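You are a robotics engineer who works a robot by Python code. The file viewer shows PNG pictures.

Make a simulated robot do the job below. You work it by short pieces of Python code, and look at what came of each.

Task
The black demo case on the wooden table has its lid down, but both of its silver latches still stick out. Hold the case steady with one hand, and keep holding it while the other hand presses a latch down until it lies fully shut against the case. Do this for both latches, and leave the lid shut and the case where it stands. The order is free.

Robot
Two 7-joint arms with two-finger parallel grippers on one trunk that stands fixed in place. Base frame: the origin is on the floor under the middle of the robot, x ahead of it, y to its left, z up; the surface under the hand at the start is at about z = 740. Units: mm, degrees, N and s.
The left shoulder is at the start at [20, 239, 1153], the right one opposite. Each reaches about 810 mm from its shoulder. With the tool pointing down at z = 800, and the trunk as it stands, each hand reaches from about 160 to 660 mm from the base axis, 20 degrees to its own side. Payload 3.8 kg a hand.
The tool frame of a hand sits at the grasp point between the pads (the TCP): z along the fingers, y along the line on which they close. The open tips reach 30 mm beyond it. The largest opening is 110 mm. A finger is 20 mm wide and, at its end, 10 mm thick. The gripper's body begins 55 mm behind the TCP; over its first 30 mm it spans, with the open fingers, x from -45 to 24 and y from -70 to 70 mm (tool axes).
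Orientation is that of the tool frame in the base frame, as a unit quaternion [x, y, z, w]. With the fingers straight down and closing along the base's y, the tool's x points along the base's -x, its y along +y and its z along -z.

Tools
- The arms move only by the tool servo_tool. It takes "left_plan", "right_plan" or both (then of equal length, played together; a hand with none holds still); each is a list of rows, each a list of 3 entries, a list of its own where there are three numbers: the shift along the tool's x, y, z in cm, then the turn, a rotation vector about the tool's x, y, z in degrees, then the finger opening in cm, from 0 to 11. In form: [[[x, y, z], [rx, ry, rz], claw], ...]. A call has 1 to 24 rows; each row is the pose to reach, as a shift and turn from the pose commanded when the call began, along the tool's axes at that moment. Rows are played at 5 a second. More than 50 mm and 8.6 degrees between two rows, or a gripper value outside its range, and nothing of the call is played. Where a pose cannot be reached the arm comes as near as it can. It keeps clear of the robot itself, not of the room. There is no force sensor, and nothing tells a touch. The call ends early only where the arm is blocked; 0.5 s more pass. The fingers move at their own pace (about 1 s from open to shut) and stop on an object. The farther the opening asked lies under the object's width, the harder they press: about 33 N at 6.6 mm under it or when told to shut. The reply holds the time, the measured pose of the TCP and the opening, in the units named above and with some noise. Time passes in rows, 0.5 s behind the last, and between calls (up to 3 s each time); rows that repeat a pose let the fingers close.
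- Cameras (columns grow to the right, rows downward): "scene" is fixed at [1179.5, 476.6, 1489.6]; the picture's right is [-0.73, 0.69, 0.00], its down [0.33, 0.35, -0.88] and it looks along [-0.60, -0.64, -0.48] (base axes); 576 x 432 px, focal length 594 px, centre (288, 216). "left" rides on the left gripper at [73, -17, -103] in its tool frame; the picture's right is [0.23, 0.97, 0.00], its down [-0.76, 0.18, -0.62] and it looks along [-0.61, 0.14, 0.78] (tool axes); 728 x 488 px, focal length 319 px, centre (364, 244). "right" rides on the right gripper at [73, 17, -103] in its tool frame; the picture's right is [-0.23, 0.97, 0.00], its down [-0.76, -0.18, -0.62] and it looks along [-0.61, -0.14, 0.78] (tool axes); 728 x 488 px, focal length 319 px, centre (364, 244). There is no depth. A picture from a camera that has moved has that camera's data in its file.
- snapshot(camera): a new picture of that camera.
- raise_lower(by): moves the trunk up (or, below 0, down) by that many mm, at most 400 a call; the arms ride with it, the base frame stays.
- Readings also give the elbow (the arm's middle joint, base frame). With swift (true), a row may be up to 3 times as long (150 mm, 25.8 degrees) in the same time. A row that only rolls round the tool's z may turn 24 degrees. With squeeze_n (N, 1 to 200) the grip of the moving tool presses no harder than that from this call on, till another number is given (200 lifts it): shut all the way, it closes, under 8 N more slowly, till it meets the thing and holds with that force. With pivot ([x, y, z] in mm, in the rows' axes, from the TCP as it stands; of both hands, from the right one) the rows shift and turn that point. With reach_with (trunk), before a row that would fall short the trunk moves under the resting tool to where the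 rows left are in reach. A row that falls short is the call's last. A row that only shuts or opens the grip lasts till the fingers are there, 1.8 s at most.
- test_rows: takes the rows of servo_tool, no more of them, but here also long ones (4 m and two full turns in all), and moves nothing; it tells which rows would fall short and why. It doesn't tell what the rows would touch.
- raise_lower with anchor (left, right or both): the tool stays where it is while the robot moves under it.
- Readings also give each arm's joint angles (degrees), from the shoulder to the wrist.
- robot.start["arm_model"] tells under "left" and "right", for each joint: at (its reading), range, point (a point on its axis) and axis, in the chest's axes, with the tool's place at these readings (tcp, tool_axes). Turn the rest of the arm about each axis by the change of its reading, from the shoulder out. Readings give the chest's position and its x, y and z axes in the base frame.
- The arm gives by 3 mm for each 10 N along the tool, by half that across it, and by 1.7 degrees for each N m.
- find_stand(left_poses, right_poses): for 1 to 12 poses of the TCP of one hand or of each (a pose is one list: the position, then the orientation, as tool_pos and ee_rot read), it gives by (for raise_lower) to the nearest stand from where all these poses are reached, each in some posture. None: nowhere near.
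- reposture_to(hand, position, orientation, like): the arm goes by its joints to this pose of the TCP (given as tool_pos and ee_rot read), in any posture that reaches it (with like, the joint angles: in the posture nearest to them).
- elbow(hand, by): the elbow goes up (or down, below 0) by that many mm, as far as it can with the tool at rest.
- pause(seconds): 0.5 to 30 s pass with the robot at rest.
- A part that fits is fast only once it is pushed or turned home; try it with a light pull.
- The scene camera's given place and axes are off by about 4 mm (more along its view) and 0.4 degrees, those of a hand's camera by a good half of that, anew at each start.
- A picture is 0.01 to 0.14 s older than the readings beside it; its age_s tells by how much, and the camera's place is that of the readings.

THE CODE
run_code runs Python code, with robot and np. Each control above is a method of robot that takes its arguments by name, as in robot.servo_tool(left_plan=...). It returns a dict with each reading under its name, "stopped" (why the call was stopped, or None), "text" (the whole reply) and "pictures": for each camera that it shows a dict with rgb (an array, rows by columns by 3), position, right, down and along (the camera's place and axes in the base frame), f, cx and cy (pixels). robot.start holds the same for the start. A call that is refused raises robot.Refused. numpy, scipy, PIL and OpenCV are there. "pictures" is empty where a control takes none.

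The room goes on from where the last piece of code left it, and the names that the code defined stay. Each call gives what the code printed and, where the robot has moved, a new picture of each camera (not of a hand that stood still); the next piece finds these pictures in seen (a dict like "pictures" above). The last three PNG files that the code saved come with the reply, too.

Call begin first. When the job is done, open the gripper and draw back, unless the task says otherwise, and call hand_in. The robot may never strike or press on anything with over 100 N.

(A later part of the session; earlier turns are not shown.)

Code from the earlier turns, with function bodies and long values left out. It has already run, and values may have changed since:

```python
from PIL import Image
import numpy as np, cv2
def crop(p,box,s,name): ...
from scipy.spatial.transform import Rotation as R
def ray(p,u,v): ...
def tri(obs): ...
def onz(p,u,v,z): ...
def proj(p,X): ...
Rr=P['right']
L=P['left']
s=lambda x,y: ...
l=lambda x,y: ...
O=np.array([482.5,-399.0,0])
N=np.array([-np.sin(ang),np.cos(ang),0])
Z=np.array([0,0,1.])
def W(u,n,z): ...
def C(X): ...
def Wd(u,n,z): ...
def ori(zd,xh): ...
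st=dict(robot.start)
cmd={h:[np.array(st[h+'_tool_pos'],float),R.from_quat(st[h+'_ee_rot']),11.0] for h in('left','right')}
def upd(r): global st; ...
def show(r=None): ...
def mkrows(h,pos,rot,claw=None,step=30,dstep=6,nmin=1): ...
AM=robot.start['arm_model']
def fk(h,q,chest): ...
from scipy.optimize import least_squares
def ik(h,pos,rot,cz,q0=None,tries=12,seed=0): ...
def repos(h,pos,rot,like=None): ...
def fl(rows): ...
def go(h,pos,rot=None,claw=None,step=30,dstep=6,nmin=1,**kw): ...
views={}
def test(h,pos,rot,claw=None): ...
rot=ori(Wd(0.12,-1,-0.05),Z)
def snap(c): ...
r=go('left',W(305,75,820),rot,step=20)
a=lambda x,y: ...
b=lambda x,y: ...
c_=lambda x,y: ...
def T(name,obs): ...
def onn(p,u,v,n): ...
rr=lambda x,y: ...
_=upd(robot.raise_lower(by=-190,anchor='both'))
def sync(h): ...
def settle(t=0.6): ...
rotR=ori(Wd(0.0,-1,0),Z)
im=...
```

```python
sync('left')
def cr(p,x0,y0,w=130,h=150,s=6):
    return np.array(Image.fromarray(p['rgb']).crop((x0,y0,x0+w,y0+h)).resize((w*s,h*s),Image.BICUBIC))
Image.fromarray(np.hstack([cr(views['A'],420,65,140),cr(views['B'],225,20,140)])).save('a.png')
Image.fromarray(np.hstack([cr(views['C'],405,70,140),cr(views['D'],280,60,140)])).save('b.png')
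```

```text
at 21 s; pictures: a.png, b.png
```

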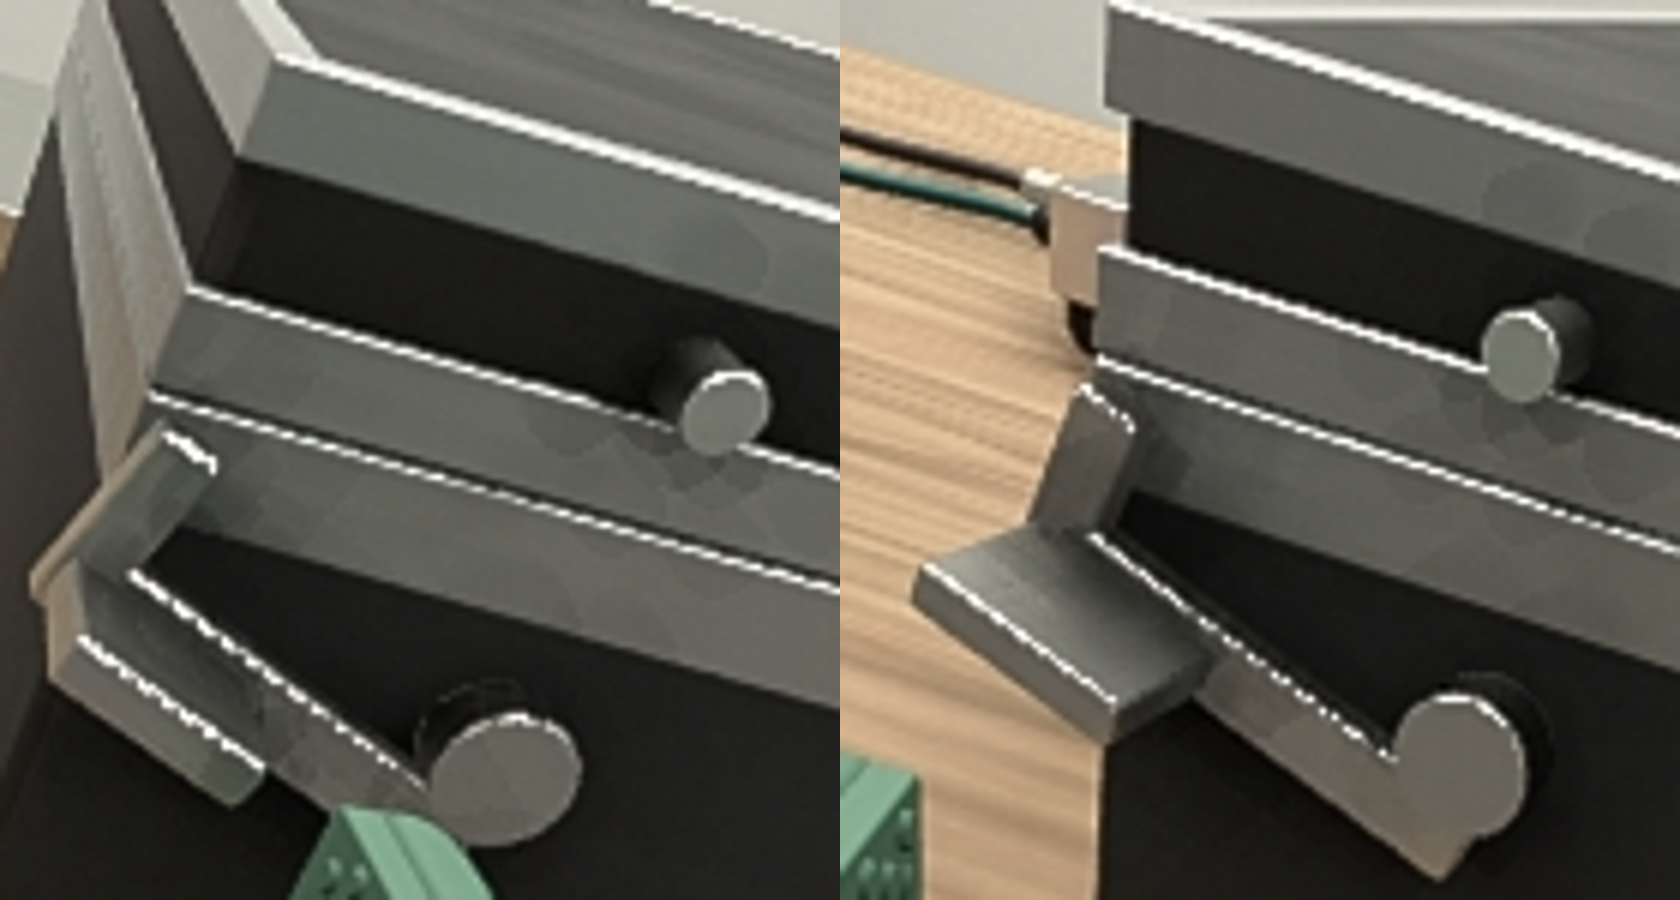

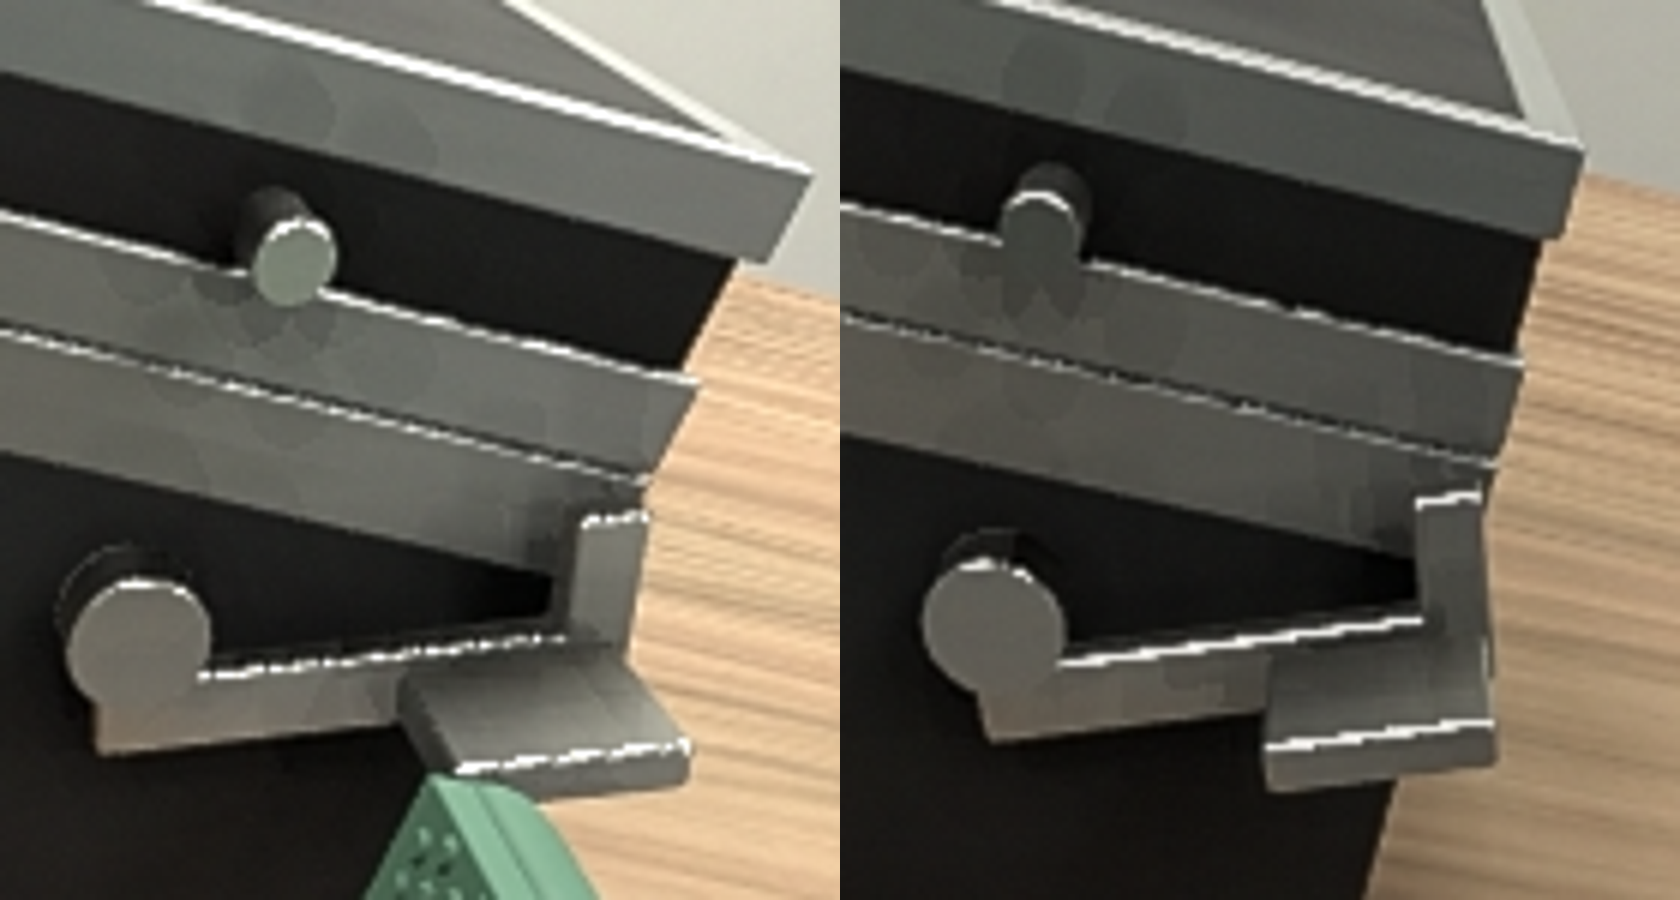

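```python
A=lambda x,y:(views['A'],420+x/6-.5,65+y/6-.5)
B=lambda x,y:(views['B'],225+(x-840)/6-.5,20+y/6-.5)
Cc=lambda x,y:(views['C'],405+x/6-.5,70+y/6-.5)
D=lambda x,y:(views['D'],280+(x-840)/6-.5,60+y/6-.5)
print('LEFT')
T('corner',[A(276,58),B(1110,2),c_(332,80),a(331,8)])
T('seam',[A(150,396),B(1097,358)])
T('pin',[A(725,411),B(1521,355),c_(722,385),a(720,308)])
T('pivot',[A(505,779),B(1459,764),c_(624,699),a(634,591)])
T('tab o top',[A(80,634),B(925,564),c_(196,581)])
T('tab i top',[A(264,767),B(1116,704),c_(368,690)])
T('tab o bot',[A(49,677),B(911,598),c_(181,610)])
T('tab i bot',[A(233,807),B(1106,743),c_(352,724)])
T('nose o',[A(164,430),B(1084,386)])
T('nose i',[A(216,470),B(1134,428)])
T('nose root',[A(130,571),B(1091,534)])
print('RIGHT')
T('corner',[Cc(812,174),D(1585,150)])
T('pin',[Cc(294,263),D(1042,230),b(630,290)])
T('pivot',[Cc(138,645),D(994,630),b(335,497)])
T('tab o top',[Cc(690,742),D(1494,721)])
T('tab i top',[Cc(455,769),D(1265,749),b(648,665)])
T('tab o bot',[Cc(687,783),D(1495,762)])
T('nose o',[Cc(648,514),D(1481,495)])
T('nose i',[Cc(581,521),D(1416,503)])
T('nose root',[Cc(568,637),D(1422,620)])
T('heel',[Cc(98,755),D(988,744)])
# fingertip check
v=views['D'];p0,R0=v['tcp']
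print('cam in tool',R0.inv().apply(v['position']-p0))
for y in(-55,55):
    for x in(10,-10): print(x,y,proj(v,p0+R0.apply([x,y,30])))
Image.fromarray(np.hstack([cr(v,140,130,120,130,7),cr(v,445,180,120,130,7)])).save('a.png')
```

```text
LEFT
corner [344.7  -0.2 861.8] [0.8, 1.1, 1.3, 1.6]
seam [344.6   2.1 832.9] [0.5, 0.5]
pin [299.   10.8 847.3] [0.9, 1.1, 1.1, 1.3]
pivot [298.9   9.5 809.6] [0.9, 1.1, 1.3, 1.2]
tab o top [346.4  26.8 818.2] [0.6, 0.7, 1.1]
tab i top [326.6  27.6 811.6] [0.7, 0.8, 1.2]
tab o bot [347.6  27.2 814.4] [0.9, 1.0, 1.2]
tab i bot [327.6  27.5 807.2] [0.8, 1.0, 1.2]
nose o [343.1   7.  831.6] [0.4, 0.4]
nose i [337.4   7.7 829.6] [0.4, 0.4]
nose root [341.4   7.9 818.5] [0.5, 0.5]
RIGHT
corner [  2.1  -2.8 862.2] [0.3, 0.3]
pin [ 48.6  10.7 848.1] [0.9, 0.6, 0.8]
pivot [ 48.7   8.9 810. ] [1.0, 1.0, 0.9]
tab o top [ -0.1  22.8 817.6] [0.4, 0.4]
tab i top [ 21.2  26.3 811.7] [1.0, 0.7, 0.4]
tab o bot [ -1.1  24.4 814.3] [0.4, 0.4]
nose o [  3.7   3.  831.4] [0.3, 0.3]
nose i [  9.8   3.  829.2] [0.4, 0.4]
nose root [  6.5   5.5 818.6] [0.4, 0.4]
heel [ 47.8   4.2 794.5] [0.6, 0.6]
cam in tool [  72.6  -18.6 -101.2]
10 -55 [246.2 147.8]
-10 -55 [246.  188.6]
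10 55 [484.3 199.3]
-10 55 [466.4 232.3]
at 21 s; pictures: a.png
```

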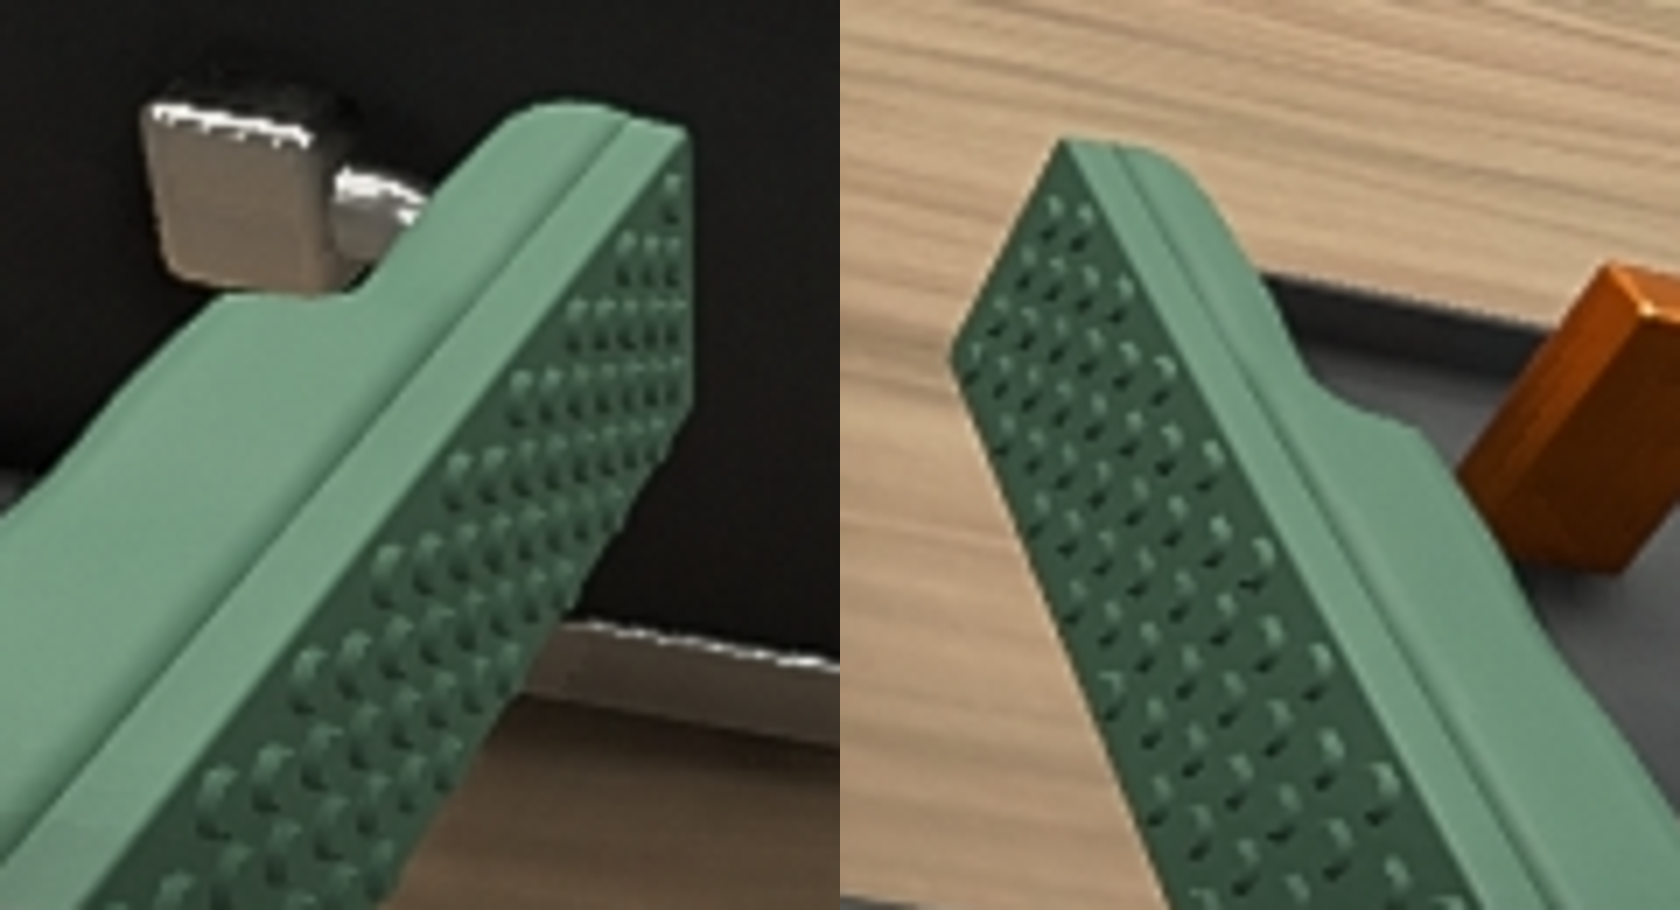

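```python
np.set_printoptions(precision=2,suppress=True)
for k in 'ABCD':
    v=views[k];p0,R0=v['tcp']
    Rc=R.from_matrix(np.c_[v['right'],v['down'],v['along']])
    print(k,R0.inv().apply(v['position']-p0),(R0.inv()*Rc).as_rotvec(degrees=True),v['age_s'])
v=L;p0=np.array(robot.start['left_tool_pos']);R0=R.from_quat(robot.start['left_ee_rot']);Rc=R.from_matrix(np.c_[v['right'],v['down'],v['along']])
print(R0.inv().apply(v['position']-p0),(R0.inv()*Rc).as_rotvec(degrees=True))
for i in range(4):
    x=robot.snapshot(camera='left');v=x['pictures']['left'];print([k for k in x.keys()] if i==0 else '',v['position'],x.get('left_tool_pos'),x.get('left_ee_rot'))
print(x['text'])
```

```text
A [  70.35  -17.8  -102.33] [-32.61 -25.79  73.72] 0.054
B [  71.78  -18.42 -100.54] [-32.63 -25.76  73.67] 0.025
C [  72.64  -18.24 -103.17] [-32.33 -25.77  73.81] 0.031
D [  72.56  -18.6  -101.18] [-32.66 -25.73  73.65] 0.035
[  72.6  -16.3 -101.2] [-32.42 -25.85  73.75]
['stopped', 'text', 'taken', 'pictures'] [ 372.6 -243.5  895.5] None None
 [ 372.6 -243.5  895.5] None None
 [ 372.6 -243.5  895.5] None None
 [ 372.6 -243.5  895.5] None None
taken
at 21 s; pictures: none, as the robot has not moved
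```

```python
pts={
'Lcorner':[A(276,58),B(1110,2),c_(332,80),a(331,8)],
'Lseam':[A(150,396),B(1097,358),c_(293,372),a(292,268)],
'Lpin':[A(725,411),B(1521,355),c_(722,385),a(720,308)],
'Lpivot':[A(505,779),B(1459,764),c_(624,699),a(634,591)],
'Ltab_ot':[A(80,634),B(925,564),c_(196,581),a(195,492)],
'Ltab_it':[A(264,767),B(1116,704),c_(368,690),a(368,600)],
'Ltab_ob':[A(49,677),B(911,598),c_(181,610),a(183,520)],
'Ltab_ib':[A(233,807),B(1106,743),c_(352,724),a(352,632)],
'Lnose_o':[A(164,430),B(1084,386),c_(296,401)],
'Lnose_i':[A(216,470),B(1134,428),c_(342,436)],
'Lroot':[A(130,571),B(1091,534),c_(295,521)],
'Lheel':[B(1439,884),c_(590,786),a(600,671)],
'Rcorner':[Cc(812,174),D(1585,150)],
'Rpin':[Cc(294,263),D(1042,230),b(630,290)],
'Rpivot':[Cc(138,645),D(994,630),b(335,497)],
'Rtab_ot':[Cc(690,742),D(1494,721)],
'Rtab_it':[Cc(455,769),D(1265,749),b(648,665)],
'Rtab_ob':[Cc(687,783),D(1495,762)],
'Rnose_o':[Cc(648,514),D(1481,495)],
'Rnose_i':[Cc(581,521),D(1416,503),b(745,428)],
'Rroot':[Cc(568,637),D(1422,620)],
'Rheel':[Cc(98,755),D(988,744),b(243,560)]}
views['L1']['tcp']=(np.array([614.7,-99.,877.6]),None);views['L2']['tcp']=(np.array([641.6,-128.1,823.1]),None)
m_p0=np.array([72.0,-17.9,-101.7]);m_R0=R.from_rotvec([-32.53,-25.78,73.72],degrees=True)
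tips=[([10,-55,30],(238.1,148.1)),([-10,-55,30],(238.5,187.8)),([10,55,30],(476.4,199.2)),([-10,55,30],(460.2,230.6))]
names=list(pts);vk=['A','B','C','D','L1','L2']
def toolpose(v):
    Rc=R.from_matrix(np.c_[v['right'],v['down'],v['along']]);Rt=Rc*m_R0.inv()
    return v['position']-Rt.apply(m_p0),Rt
def mkcam(pt,Rt,mp,mR):
    M=(Rt*mR).as_matrix();return dict(position=pt+Rt.apply(mp),right=M[:,0],down=M[:,1],along=M[:,2],f=318.6,cx=363.5,cy=243.5)
def unpack(x):
    mp=m_p0+x[:3];mR=m_R0*R.from_rotvec(x[3:6],degrees=True);cams={}
    for i,k in enumerate(vk):
        pt,Rt=toolpose(views[k])
        if views[k]['tcp'][1] is not None: pt,Rt=views[k]['tcp']
        d=x[6+6*i:12+6*i];cams[id(views[k])]=mkcam(pt+d[:3],Rt*R.from_rotvec(d[3:],degrees=True),mp,mR)
    return mp,mR,cams,x[6+6*len(vk):].reshape(-1,3)
def res(x):
    mp,mR,cams,X=unpack(x);r_=[x[:3]/2.0,x[3:6]/0.25]
    for i,k in enumerate(vk):
        d=x[6+6*i:12+6*i];r_+=[d[:3]/(0.6 if k in 'ABCD' else 1.2),d[3:]/0.2]
    c0=mkcam(np.zeros(3),R.identity(),mp,mR)
    for p,uv in tips: r_.append((proj(c0,p)-uv)/1.0)
    for nme,Xi in zip(names,X):
        for v,u_,v_ in pts[nme]: r_.append((proj(cams[id(v)],Xi)-[u_,v_])/0.5)
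    return np.concatenate(r_)
x0=np.r_[np.zeros(6+6*len(vk)),np.concatenate([tri(pts[k])[0] for k in names])]
sol=least_squares(res,x0);mp,mR,cams,X=unpack(sol.x)
print('mount',mp,sol.x[:6],'rms',np.sqrt(np.mean(sol.fun**2)));print(sol.x[6:42].reshape(-1,6));print(sol.fun[42:50])
G={k:C(x) for k,x in zip(names,X)}
for k in G:print(k,G[k])
```

```text
mount [  73.21  -15.25 -101.61] [1.21 2.65 0.09 0.03 0.03 0.15] rms 0.5094814447435815
[[-0.24  0.07 -0.23 -0.04 -0.04 -0.01]
 [-0.14 -0.28  0.22 -0.05  0.02 -0.06]
 [-0.51  0.27 -0.07 -0.01 -0.01  0.01]
 [ 0.33 -0.21  0.12 -0.02  0.07 -0.02]
 [ 0.89 -0.28 -1.12  0.08 -0.08  0.02]
 [ 1.31  0.91  0.97  0.03  0.06  0.17]]
[ 0.14 -0.45  0.25  0.59  0.44 -0.9  -0.59  0.78]
Lcorner [341.73  -0.04 863.82]
Lseam [341.46   0.48 834.79]
Lpin [296.23  10.3  849.01]
Lpivot [296.19   8.74 811.18]
Ltab_ot [343.92  25.33 820.17]
Ltab_it [324.03  26.16 813.37]
Ltab_ob [345.14  25.66 816.36]
Ltab_ib [325.01  26.18 808.93]
Lnose_o [339.9    5.33 833.5 ]
Lnose_i [334.17   6.11 831.48]
Lroot [338.07   6.17 820.35]
Lheel [296.85   6.79 797.22]
Rcorner [ -1.41  -2.26 862.82]
Rpin [ 44.95   9.28 848.03]
Rpivot [ 45.02   7.51 809.66]
Rtab_ot [ -3.43  23.52 818.48]
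Rtab_it [ 17.29  24.69 811.32]
Rtab_ob [ -4.35  25.1  815.12]
Rnose_o [  0.35   3.83 832.16]
Rnose_i [  5.72   1.61 829.51]
Rroot [  3.18   6.45 819.45]
Rheel [ 44.32   5.99 796.03]
at 21 s; pictures: none, as the robot has not moved
```

```python
np.set_printoptions(precision=1,suppress=True)
settle(0.5);sync('left')
pit=np.tan(np.radians(6))
rotP=ori(Wd(0,-1,-pit),Z)
go('left',W(200,105,830),rotP,claw=0.0,step=25);settle(0.8);show()
PIV={'L':(296.2,811.0,1),'R':(45.0,810.0,-1)}
def tcp_for(side,th,a_=43,b_=11.2,ntip=12.5,rot=None):
    rot=rot or rotP
    pu,pz,sg=PIV[side];t=np.radians(th)
    cu=pu+sg*(a_*np.sin(t)+b_*np.cos(t));cz=pz+a_*np.cos(t)-b_*np.sin(t)
    # finger's upper inner edge, 10 mm back from the tip, lies at the contact
    return W(cu,ntip+10,cz)-rot.apply([10,sg*10,20])
def rows_for(h,poses,claw=None):
    p0,R0,c0=cmd[h];claw=c0 if claw is None else claw
    return fl([[R0.inv().apply(np.array(p)-p0)/10,(R0.inv()*q).as_rotvec(degrees=True),claw] for p,q in poses])
for side in 'LR':
    poses=[(tcp_for(side,82,ntip=50),rotP)]+[(tcp_for(side,t),rotP) for t in (82,60,40,20,0,-4)]
    print(side,[C(p) for p,q in poses]);print(robot.test_rows(left_plan=rows_for('left',poses))['text'])
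hd=Wd(0.5,-1,0);tl=np.radians(20)
rotH=ori(hd*np.sin(tl)-Z*np.cos(tl),-hd)
def hold_tcp(ztip,u=160,n=-85): return W(u,n,ztip)-rotH.apply([10,0,30])
for ztip in(930,856):
    print(robot.test_rows(right_plan=rows_for('right',[(hold_tcp(ztip),rotH)]))['text'])
print(ik('right',hold_tcp(860),rotH,964,q0=np.array(st['right_joint angles']),tries=1))
```

```text
left pos [ 550.7 -183.9  830.2] case [200.7 103.2 830.2] err [ 1.8 -0.8  0.2] rot err 0.3 gap 0.0 q [69.2, 4.3, -83.6, 82.9, -6.5, -33.2, -103.4] elb [322.1, 233.9, 853.0]
right pos [ 418.9 -422.3 1119.9] case [ -61.3   28.7 1119.9] err [ 0.1  0.1 -0.2] rot err 0.0 gap 110.0 q [-22.6, 141.2, 33.2, 62.9, 132.7, -108.9, 5.7] elb [144.2, -425.4, 1196.2]
chest [-0.5, -0.4, 964.1] stopped None t 24.5
L [array([350.3,  80.9, 798. ]), array([350.3,  43.4, 798. ]), array([349. ,  43.4, 814.9]), array([342.4,  43.4, 828.9]), array([331.4,  43.4, 839.7]), array([317.4,  43.4, 846.1]), array([314.4,  43.4, 846.8])]
every row is in reach
R [array([ -9.1,  80.9, 797. ]), array([ -9.1,  43.4, 797. ]), array([ -7.8,  43.4, 813.9]), array([ -1.2,  43.4, 827.9]), array([  9.8,  43.4, 838.7]), array([ 23.8,  43.4, 845.1]), array([ 26.8,  43.4, 845.8])]
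left hand would fall short: row 1, 2, 3, 4, 5, 6, 7 (row 1: the arm would meet the robot's body; short by 24.0 mm and 0.0 degrees; no clear posture reaches the last pose from here; it does with the tool turned by [-1.0, 1.0, -15.0] degrees about the base axes; with reach_with the robot looks for a place from which the rows are in reach)
right hand would fall short: row 1 (row 1: joint 1, 2 at its end (1 is at the shoulder); short by 50.0 mm and 4.0 degrees; another posture of the arm reaches the last pose; with reach_with the robot looks for a place from which the rows are in reach)
right hand would fall short: row 1 (row 1: joint 1, 2 at its end (1 is at the shoulder); short by 31.0 mm and 2.0 degrees; another posture of the arm reaches the last pose; with reach_with the robot looks for a place from which the rows are in reach)
[(np.float64(13.00802658469183), array([-66. , 147. ,  59.9,  56.4, 103.3, -70.7,  38.1]), array([ 286.4, -393.2, 1066.1]))]
at 24 s; pictures: scene, left
```

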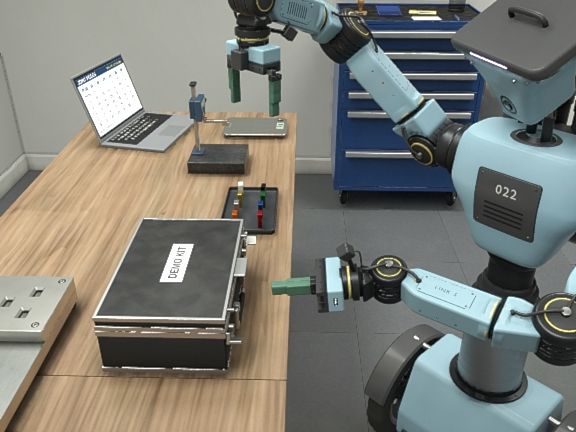

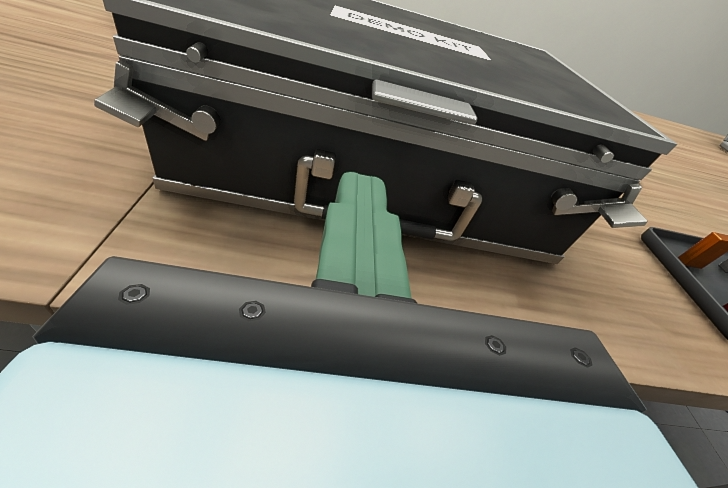

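```python
for yaw in (10,15,20):
    ro=ori(Wd(-np.tan(np.radians(yaw)),-1,-pit),Z)
    poses=[(tcp_for('R',82,ntip=40,rot=ro),ro)]+[(tcp_for('R',t,rot=ro),ro) for t in (82,60,40,20,0,-4)]
    print(yaw,robot.test_rows(left_plan=rows_for('left',poses))['text'])
for zt_ in (858,1000):
    print(zt_)
    for e in ik('right',hold_tcp(zt_),rotH,964,tries=14):print('  ',round(e[0],1),e[1],e[2],C(e[2]))
```

```text
10 left hand would fall short: row 2, 3, 4, 5 (row 2: the arm would meet the robot's body; short by 27.0 mm and 0.0 degrees; another posture of the arm reaches the last pose; with reach_with the robot looks for a place from which the rows are in reach)
15 left hand would fall short: row 2, 3, 4 (row 2: the arm would meet the robot's body; short by 17.0 mm and 0.0 degrees; another posture of the arm reaches the last pose; with reach_with the robot looks for a place from which the rows are in reach)
20 left hand would fall short: row 2, 3 (row 2: the arm would meet the robot's body; short by 9.0 mm and 0.0 degrees; another posture of the arm reaches the last pose; with reach_with the robot looks for a place from which the rows are in reach)
858
   0.0 [100.7 -15.3  91.   49.4  88.9  78.9 163.6] [ 333.9 -182.6 1022.8] [  48.8  257.9 1022.8]
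   0.0 [ 101.    32.   -91.7   49.4  -97.2   82.9 -144.4] [ 304.4 -385.1 1018.2] [-115.7  136.2 1018.2]
   0.0 [ 101.    32.   -91.7   49.4  -97.2   82.9 -144.4] [ 304.4 -385.1 1018.3] [-115.7  136.2 1018.3]
   0.0 [ 101.    32.   -91.7   49.4  -97.2   82.9 -144.4] [ 304.4 -385.1 1018.3] [-115.7  136.2 1018.3]
   0.1 [ 89.7  29.9 -63.1  49.4  60.5 -93.1  32.2] [ 313.3 -376.8  976. ] [-103.5  135.7  976. ]
   0.1 [ 87.2 -11.4  56.   49.3 -60.  -93.2 -12.7] [ 341.9 -199.6  964.9] [ 42.4 240.3 964.9]
   0.1 [  78.2   18.4  -22.1   49.3   22.8 -104.2   19.5] [ 329.1 -330.3  927.7] [-59.3 157.3 927.7]
   0.3 [ 88.1 -12.   58.6  49.3 -62.4 -92.2 -13.2] [ 341.5 -197.   968.8] [ 44.  242.4 968.8]
   13.0 [ -66.   147.    59.5   56.6  -76.5   70.4 -141.9] [ 286.4 -393.3 1065.9] [-134.2  143.2 1065.9]
   13.0 [-66.  147.   59.5  56.6 103.5 -70.4  38.1] [ 286.4 -393.3 1065.9] [-134.2  143.2 1065.9]
   27.8 [ 100.4    7.4   88.     2.    87.2   83.4 -171.3] [ 331.1 -310.  1022.1] [ -43.5  170.1 1022.1]
   82.5 [  99.4   13.5  -14.2    2.  -164.    83.7  172. ] [ 326.8 -307.2 1043.9] [ -44.5  175.2 1043.9]
   82.5 [  99.4   13.5  -14.2    2.  -164.    83.7  172. ] [ 326.8 -307.2 1043.9] [ -44.5  175.2 1043.9]
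   131.0 [-54.4 147.   19.3  56.2 -20.2  49.7 172. ] [ 260.9 -406.5 1102. ] [-161.5  151.9 1102. ]
1000
   5.3 [ 113.7   13.2  -94.3   11.2  -92.2   93.  -165.2] [ 315.1 -284.1 1090.8] [ -36.4  199.8 1090.8]
   5.3 [ 113.6   13.2  -93.3   11.3  -93.2   93.1 -165.2] [ 315.1 -284.1 1090.7] [ -36.5  199.7 1090.7]
   5.3 [112.    2.7  76.5  10.9 -83.4 -93.4   3.3] [ 315.2 -283.2 1090.7] [ -35.7  200.3 1090.7]
   5.3 [110.9   3.2  63.7  10.8 -70.5 -94.6   3.7] [ 315.1 -283.5 1090.9] [ -36.   200.1 1090.9]
   5.3 [113.4  13.3 -91.1  11.3  84.7 -93.3  14.8] [ 315.1 -284.3 1090.7] [ -36.6  199.6 1090.7]
   5.3 [108.9  11.1 -37.1  11.2  31.4 -97.7  12. ] [ 315.4 -283.7 1090.1] [ -35.9  199.8 1090.1]
   5.5 [ 109.4    7.1    9.7    8.1  164.    96.8 -172. ] [ 312.  -284.2 1097.7] [ -38.7  201.9 1097.7]
   13.8 [111.5  -6.6  83.   30.8  90.   92.1 172. ] [ 320.3 -231.2 1086.1] [   4.8  233.3 1086.1]
   37.1 [ -66.   147.    88.4   49.6  -93.9   91.5 -146.6] [ 282.6 -389.9 1079.8] [-134.4  148.2 1079.8]
   37.1 [ -66.   147.    88.4   49.6  -93.9   91.5 -146.6] [ 282.6 -389.9 1079.8] [-134.4  148.2 1079.8]
   37.1 [-66.  147.   88.4  49.6  86.1 -91.5  33.4] [ 282.6 -389.9 1079.8] [-134.4  148.2 1079.8]
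   79.5 [ 112.6   12.3  -19.3    2.  -164.    93.3  172. ] [ 302.5 -298.  1111.8] [ -55.1  198.9 1111.8]
   79.5 [ 112.6   12.3  -19.3    2.  -164.    93.3  172. ] [ 302.5 -298.  1111.8] [ -55.1  198.9 1111.8]
   148.5 [-54.  147.   42.6  35.8 -42.3  75.7 172. ] [ 261.  -397.9 1111.6] [-155.3  157.9 1111.6]
at 24 s; pictures: scene
```

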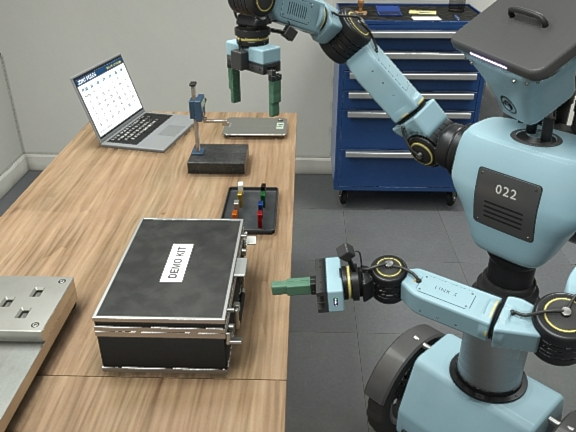

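```python
def ikmax(h,pos,rot,cz,q0):
    m=AM[h];lo,hi=np.array(m['range']).T;chest=np.array([0.,0,cz])
    def f(q):
        p,Rr_,_=fk(h,q,chest)
        return np.r_[p-pos,(rot.inv()*Rr_).as_rotvec()*300,0.02*(q[1]-40)]
    s_=least_squares(f,q0,bounds=(lo,hi),max_nfev=200);return np.linalg.norm(s_.fun[:6]),s_.x,fk(h,s_.x,chest)[2][3]
for cz in (920,964,1050):
  for yaw in (0,10,15,20,25,30):
    ro=ori(Wd(-np.tan(np.radians(yaw)),-1,-pit),Z)
    e=ikmax('left',tcp_for('R',78,rot=ro),ro,cz,np.array([58,-19,-85,73,-28,-44,-98.]))
    print(cz,yaw,round(e[0],1),e[1],e[2])
for yaw in (22,25,30):
    ro=ori(Wd(-np.tan(np.radians(yaw)),-1,-pit),Z)
    poses=[(tcp_for('R',82,ntip=40,rot=ro),ro)]+[(tcp_for('R',t,rot=ro),ro) for t in (82,60,40,20,0,-4)]
    print(yaw,robot.test_rows(left_plan=rows_for('left',poses))['text'])
```

```text
920 0 27.1 [ 71.2 -23.  -90.   67.9 -10.1 -44.5 -96.2] [290.   85.6 828.2]
920 10 7.0 [ 72.5 -23.  -90.   63.5  -8.  -31.8 -97.5] [292.   85.6 834.3]
920 15 0.0 [ 73.2 -22.9 -90.   60.8  -6.7 -24.4 -98.4] [293.3  86.3 837.3]
920 20 0.0 [  73.8  -21.6  -90.    59.8   -4.6  -17.2 -100.2] [297.5  92.8 839.4]
920 25 0.0 [  74.4  -20.8  -90.    57.7   -0.3   -9.4 -104.3] [300.2  96.7 841.7]
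920 30 0.0 [  75.   -20.6  -90.    54.6   42.7   -1.7 -147.2] [301.3  97.6 844.3]
964 0 28.8 [ 64.  -23.  -90.   65.  -18.1 -41.7 -95.2] [276.3  85.6 838.9]
964 10 9.8 [ 65.7 -23.  -90.   60.5 -16.8 -28.9 -95.2] [279.9  85.6 846.5]
964 15 2.9 [ 66.5 -23.  -90.   57.7 -16.7 -21.6 -94.7] [281.6  85.6 850.3]
964 20 0.0 [ 67.4 -22.6 -90.   55.4 -17.3 -14.  -93.6] [284.3  87.9 853.8]
964 25 0.0 [ 68.2 -21.9 -90.   53.1 -21.1  -6.3 -89.4] [287.4  90.9 857.1]
964 30 0.0 [  69.   -22.   -90.    49.7   12.6    2.3 -122.8] [288.7  90.6 860.8]
1050 0 37.4 [ 52.3 -23.  -90.   57.2 -34.8 -35.  -88.4] [245.6  85.6 875.6]
1050 10 21.5 [ 54.4 -23.  -90.   52.9 -38.4 -22.8 -83.4] [251.8  85.6 883.8]
1050 15 16.3 [ 55.4 -23.  -90.   50.3 -44.3 -16.1 -76.9] [254.9  85.6 888.2]
1050 20 13.2 [ 56.5 -23.  -90.   47.5 -60.4  -9.8 -60.3] [257.9  85.6 892.7]
1050 25 12.9 [  55.4  -23.   -85.4   44.5   46.5    4.2 -172. ] [256.   85.7 889.8]
1050 30 14.3 [  58.7  -23.   -90.    41.7   19.6    9.7 -139.5] [263.7  85.6 901.8]
22 left hand would fall short: row 2 (row 2: the arm would meet the robot's body; short by 8.0 mm and 0.0 degrees; another posture of the arm reaches the last pose; with reach_with the robot looks for a place from which the rows are in reach)
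25 left hand would fall short: row 2 (row 2: the arm would meet the robot's body; short by 6.0 mm and 0.0 degrees; another posture of the arm reaches the last pose; with reach_with the robot looks for a place from which the rows are in reach)
30 left hand would fall short: row 2 (row 2: the arm would meet the robot's body; short by 5.0 mm and 0.0 degrees; another posture of the arm reaches the last pose; with reach_with the robot looks for a place from which the rows are in reach)
at 24 s; pictures: scene
```

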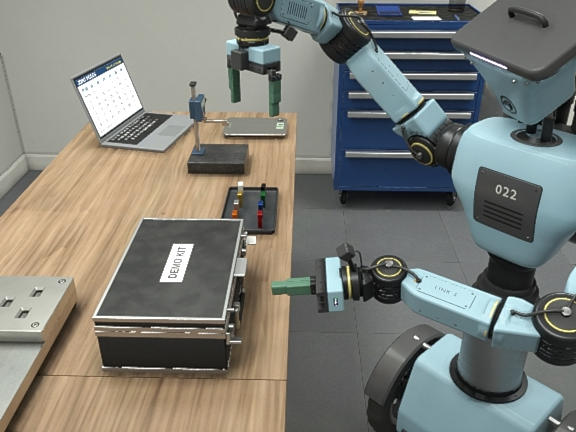

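```python
_=upd(robot.raise_lower(by=-52,anchor='left'));settle(0.5);sync('left');sync('right');show()
for yaw in (10,15,20):
    ro=ori(Wd(-np.tan(np.radians(yaw)),-1,-pit),Z)
    poses=[(tcp_for('R',84,a_=31,ntip=40,rot=ro),ro)]+[(tcp_for('R',t,a_=a_,rot=ro),ro) for t,a_ in ((84,31),(60,33),(40,38),(20,42),(0,43),(-4,43))]
    print(yaw,robot.test_rows(left_plan=rows_for('left',poses))['text'])
cz=st['chest position'][2]
pre=hold_tcp(990,u=40,n=10)
e=ik('right',pre,rotH,cz,q0=np.array([100,35,-75,60,70,-95,30.]),tries=1)[0];print(e)
q0=np.array(st['right_joint angles'])
for t in np.linspace(0,1,9):
    p,Rm,pp=fk('right',q0+(e[1]-q0)*t,np.array([0,0,cz]));print(C(p),Rm.apply([0,0,1]),C(pp[3]))
print(ik('right',hold_tcp(858,u=150,n=-75),rotH,cz,q0=e[1],tries=1))
```

```text
left pos [ 550.1 -183.1  831.2] case [200.8 104.2 831.2] err [0. 0. 0.] rot err 0.0 gap 0.0 q [76.2, 4.8, -83.6, 85.7, 2.3, -36.1, -105.7] elb [334.2, 240.1, 836.6]
right pos [ 419.7 -421.9 1069.5] case [ -60.5   28.4 1069.5] err [0. 0. 0.] rot err 0.0 gap 110.0 q [-22.7, 141.1, 33.5, 63.0, 132.6, -109.0, 5.8] elb [143.5, -426.7, 1143.2]
chest [0.2, -0.6, 912.3] stopped None t 26.5
10 left hand would fall short: row 2, 3, 4 (row 2: the arm would meet the robot's body; short by 7.0 mm and 0.0 degrees; another posture of the arm reaches the last pose; with reach_with the robot looks for a place from which the rows are in reach)
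15 every row is in reach
20 every row is in reach
(np.float64(0.005255692597150958), array([ 112.6,   47.3,  -70.6,   77.7,   81.7, -115. ,   45.2]), array([ 237.6, -457.2, 1013.1]))
[ -60.9   28.9 1069.1] [-0. -0. -1.] [-259.8  219.6 1143.8]
[-194.9    1.2 1073.7] [ 0.1  0.  -1. ] [-349.9  235.2 1121. ]
[-290.   -10.7 1027.7] [ 0.2  0.1 -1. ] [-414.1  241.6 1068.1]
[-323.9  -21.1  956.3] [ 0.2  0.2 -1. ] [-442.9  232.1 1001.8]
[-295.   -34.5  892.9] [ 0.2  0.3 -0.9] [-434.   207.   942.2]
[-219.9  -45.9  863.9] [ 0.1  0.4 -0.9] [-393.5  172.8  907.3]
[-123.9  -46.1  880.1] [ 0.1  0.3 -0.9] [-333.5  140.8  908.4]
[-31.8 -27.8 937.1] [ 0.2  0.1 -1. ] [-269.   124.1  946.5]
[  39.5   11.3 1021.6] [ 0.3 -0.1 -0.9] [-214.   133.3 1013.1]
[(np.float64(0.010068721605882484), array([100.3,  32.1, -77.1,  50.5,  73.2, -93.4,  34.4]), array([ 303.1, -386.2,  970.2]))]
at 27 s; pictures: scene, right
```

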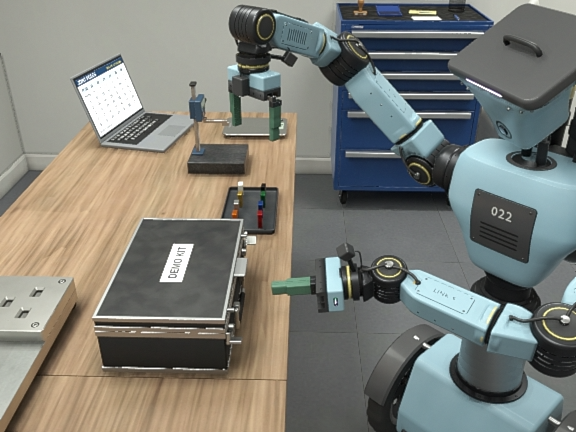

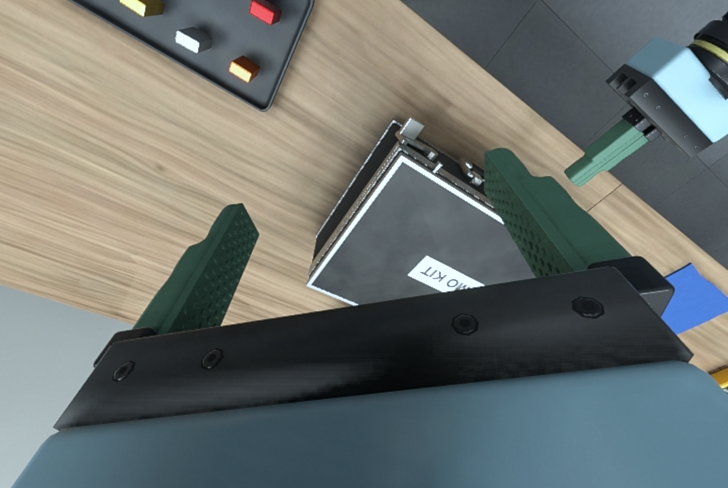

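```python
def holdpose(u,n,ztip,tilt,head=0.5):
    hd=Wd(head,-1,0);tl=np.radians(tilt)
    ro=ori(hd*np.sin(tl)-Z*np.cos(tl),-hd)
    return W(u,n,ztip)-ro.apply([10,0,30]),ro
for u,n,tilt in [(160,-85,25),(160,-85,30),(150,-70,25),(140,-70,20),(140,-70,25),(120,-65,20),(120,-65,25),(140,-70,30)]:
    p1,ro=holdpose(u,n,930,tilt);p2,_=holdpose(u,n,854,tilt)
    e=ik('right',p2,ro,cz,q0=np.array([-55,140,60,65,105,-80,35.]),tries=1)[0]
    print(u,n,tilt,round(e[0],1),e[1],robot.test_rows(right_plan=rows_for('right',[(p1,ro),(p2,ro)]))['text'])
```

```text
160 -85 25 2.2 [-66.  147.   68.9  55.1  95.1 -75.4  38.8] right hand would fall short: row 1, 2 (row 1: joint 1, 2 at its end (1 is at the shoulder); short by 51.0 mm and 6.0 degrees; another posture of the arm reaches the last pose; with reach_with the robot looks for a place from which the rows are in reach)
160 -85 30 0.0 [-60.5 145.9  58.5  62.5  97.3 -67.1  44. ] right hand would fall short: row 1 (row 1: joint 1, 2 at its end (1 is at the shoulder); short by 12.0 mm and 1.0 degrees; another posture of the arm reaches the last pose; with reach_with the robot looks for a place from which the rows are in reach)
150 -70 25 0.0 [-60.  145.8  59.1  61.9 101.  -71.8  42. ] right hand would fall short: row 1 (row 1: joint 1, 2 at its end (1 is at the shoulder); short by 12.0 mm and 1.0 degrees; another posture of the arm reaches the last pose; with reach_with the robot looks for a place from which the rows are in reach)
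140 -70 20 0.0 [-61.7 147.   60.9  56.  104.5 -77.   36.9] right hand would fall short: row 1, 2 (row 1: joint 1, 2 at its end (1 is at the shoulder); short by 37.0 mm and 4.0 degrees; another posture of the arm reaches the last pose; with reach_with the robot looks for a place from which the rows are in reach)
140 -70 25 0.0 [-59.1 144.   58.8  64.3 100.5 -71.7  42.5] every row is in reach
120 -65 20 0.0 [-58.9 142.9  59.2  62.7 104.  -76.4  39. ] every row is in reach
120 -65 25 0.0 [-57.  140.1  58.2  70.2  99.1 -71.9  44.2] every row is in reach
140 -70 30 0.0 [-57.4 141.3  57.8  71.6  94.9 -67.6  48.3] every row is in reach
at 27 s; pictures: scene
```

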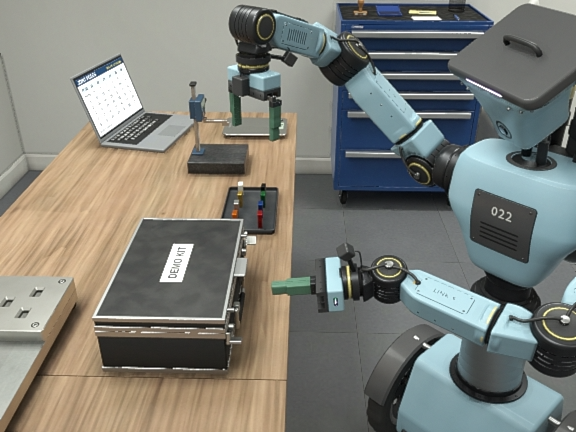

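```python
HU,HN,HT=130,-70,25
p,roH=holdpose(70,-15,960,HT)
go('right',p,roH,step=25);
p,roH=holdpose(HU,HN,900,HT)
go('right',p,roH,step=20);settle(0.8);show()
def tipsR():
    p=np.array(st['right_tool_pos']);Rm=R.from_quat(st['right_ee_rot'])
    return [C(p+Rm.apply([10,y,30])) for y in(-58,58)]
print(tipsR())
```

```text
left pos [ 550.7 -184.4  830.9] case [200.3 102.8 830.9] err [ 0.6 -1.3 -0.3] rot err 0.2 gap 0.0 q [76.2, 4.8, -83.6, 85.6, 2.3, -36.1, -105.7] elb [337.2, 236.0, 838.5]
right pos [ 620.1 -355.7  933. ] case [127.7 -67.1 933. ] err [-0.2 -0.8  1.6] rot err 0.2 gap 110.0 q [-51.9, 147.0, 51.3, 60.3, 109.5, -73.1, 37.5] elb [253.8, -395.4, 1071.3]
chest [0.2, -0.6, 911.9] stopped None t 30.8
[array([ 77.5, -96.3, 901.4]), array([181.3, -44.4, 901.7])]
at 31 s; pictures: scene, right
```

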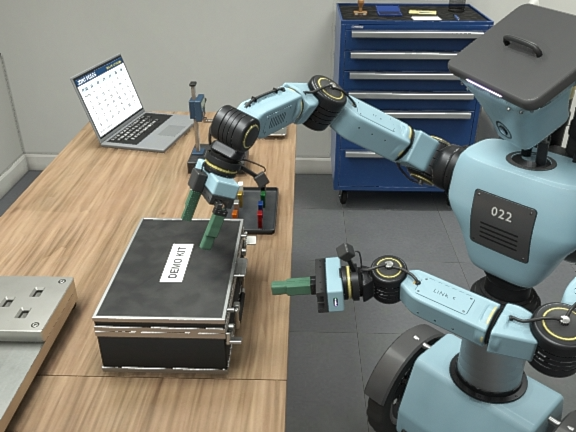

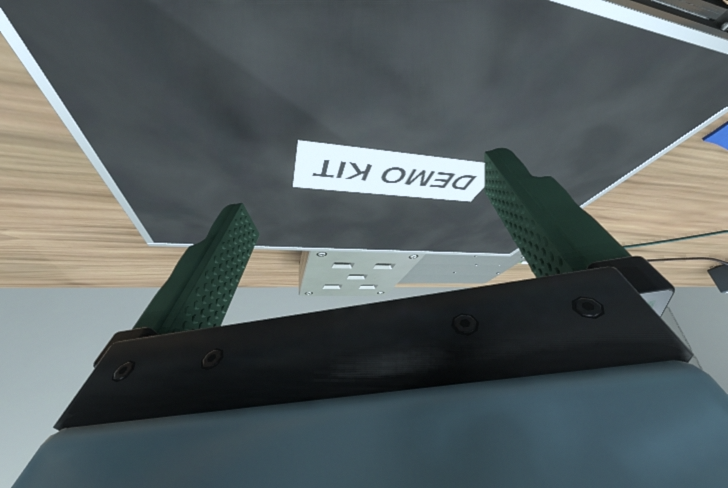

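```python
for zt_ in (875,868,865,862,859):
    p,roH=holdpose(HU,HN,zt_,HT)
    x=go('right',p,roH,step=8,nmin=2);settle(0.5)
    print(zt_,tipsR(),C(st['right_tool_pos'])-C(p),'rot',(roH.inv()*R.from_quat(st['right_ee_rot'])).as_rotvec(degrees=True),st['right_joint angles'],x['stopped'])
```

```text
875 [array([ 77.2, -96.4, 875.9]), array([181. , -44.5, 876.2])] [-1.  -0.5  1.1] rot [-0.1 -0.   0.1] [-53.3, 145.7, 50.3, 63.3, 108.3, -70.0, 39.4] None
868 [array([ 79. , -96.5, 867.7]), array([182.7, -44.6, 868. ])] [ 0.8 -0.6 -0.1] rot [-0.1 -0.   0.1] [-53.6, 145.3, 50.0, 64.4, 107.8, -69.1, 40.1] None
865 [array([ 76.6, -96.3, 864.6]), array([180.3, -44.5, 864.9])] [-1.6 -0.4 -0.2] rot [-0.1 -0.   0.1] [-53.5, 145.1, 49.9, 65.0, 107.6, -68.8, 40.5] None
862 [array([ 76.2, -96.6, 864.4]), array([180. , -44.8, 864.2])] [-1.8 -0.6  2.3] rot [ 0.1 -0.   0. ] [-53.6, 145.0, 49.8, 65.2, 107.5, -68.7, 40.5] None
859 [array([ 76.1, -96.5, 864.3]), array([179.9, -44.7, 864.3])] [-2.  -0.4  5.3] rot [ 0.  -0.4  0. ] [-53.4, 144.7, 49.6, 65.9, 107.0, -68.1, 41.1] None
at 37 s; pictures: scene, right
```

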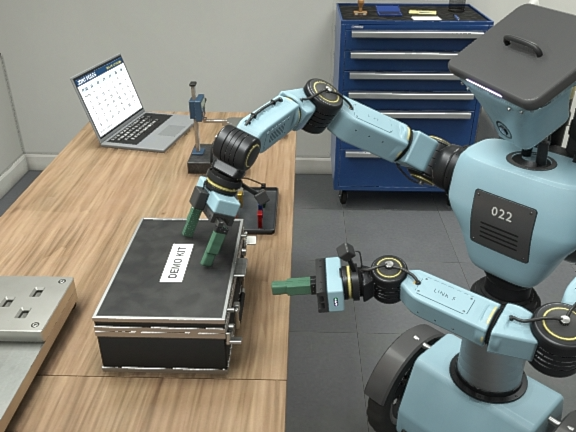

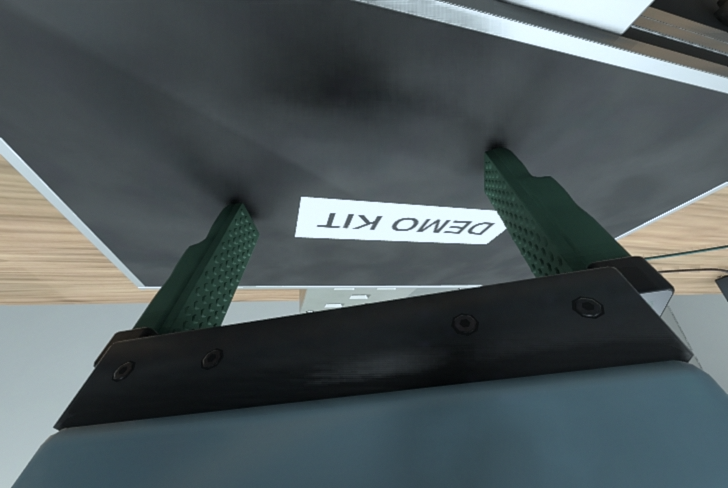

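```python
rotP=ori(Wd(0.07,-1,-pit),Z)
def goc(h,pos,rot,it=1,**kw):
    x=go(h,pos,rot,**kw);settle(0.5)
    for i in range(it):
        e=np.array(st[h+'_tool_pos'])-pos
        if np.linalg.norm(e)>1.5:
            sync(h);go(h,pos,rot,nmin=2);settle(0.5)
    return x
def camL():
    v=snap('left');c=mkcam(np.array(st['left_tool_pos']),R.from_quat(st['left_ee_rot']),mp,mR);c['rgb']=v['rgb'];return c
def hookpt(side,th,a_,b_,n):
    pu,pz,sg=PIV[side];t=np.radians(th)
    return W(pu+sg*(a_*np.sin(t)+b_*np.cos(t)),n,pz+a_*np.cos(t)-b_*np.sin(t))
def overlay(c,side,th,name,half=90,s=5):
    ctr=proj(c,hookpt(side,35,30,5,10));x0=int(np.clip(ctr[0]-half,0,728-2*half));y0=int(np.clip(ctr[1]-half,0,488-2*half))
    im=cr(c,x0,y0,2*half,2*half,s).copy();raw=im.copy()
    f=lambda X:tuple(int(round(k)) for k in (proj(c,X)+.5-[x0,y0])*s)
    for X in (hookpt(side,0,0,0,8.5),hookpt(side,0,38,0,10)): cv2.drawMarker(im,f(X),(255,0,0),cv2.MARKER_CROSS,14,1)
    if th is not None:
        poly=[hookpt(side,th,a_,b_,25.5) for a_,b_ in((26.5,7),(48,7),(48,11.2),(26.5,11.2))]
        cv2.polylines(im,[np.array([f(X) for X in poly])],True,(255,255,0),1)
        poly=[hookpt(side,th,a_,b_,6.5) for a_,b_ in((5,5),(42.5,5),(42.5,-6.8),(48.5,-6.8),(48.5,7))]
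        cv2.polylines(im,[np.array([f(X) for X in poly])],False,(0,255,255),1)
    Image.fromarray(np.hstack([raw,im])).save(name);print('crop origin',x0,y0,'scale',s)
def tipL():
    p=np.array(st['left_tool_pos']);Rm=R.from_quat(st['left_ee_rot']);return C(p+Rm.apply([0,0,30]))
goc('left',tcp_for('L',84,a_=40,ntip=45),rotP,step=20)
c=camL();overlay(c,'L',71,'a.png');show();print(tipL(),tipsR())
```

```text
crop origin 356 12 scale 5
left pos [672.5 -99.6 798.1] case [346.3  76.1 798.1] err [0.8 0.2 1.9] rot err 0.3 gap 0.0 q [76.2, 7.2, -83.6, 62.5, 1.5, -14.5, -104.6] elb [335.6, 249.4, 838.5]
right pos [ 619.2 -356.7  895.7] case [126.3 -67.2 895.7] err [-1.1 -1.8  5.3] rot err 0.4 gap 109.7 q [-53.4, 144.7, 49.6, 65.9, 107.0, -68.1, 41.1] elb [252.7, -406.6, 1059.6]
chest [-0.2, -0.4, 911.9] stopped None t 40.7
[348.3  46.4 794.9] [array([ 76.1, -96.5, 864.3]), array([179.9, -44.7, 864.3])]
at 41 s; pictures: scene, left, a.png
```

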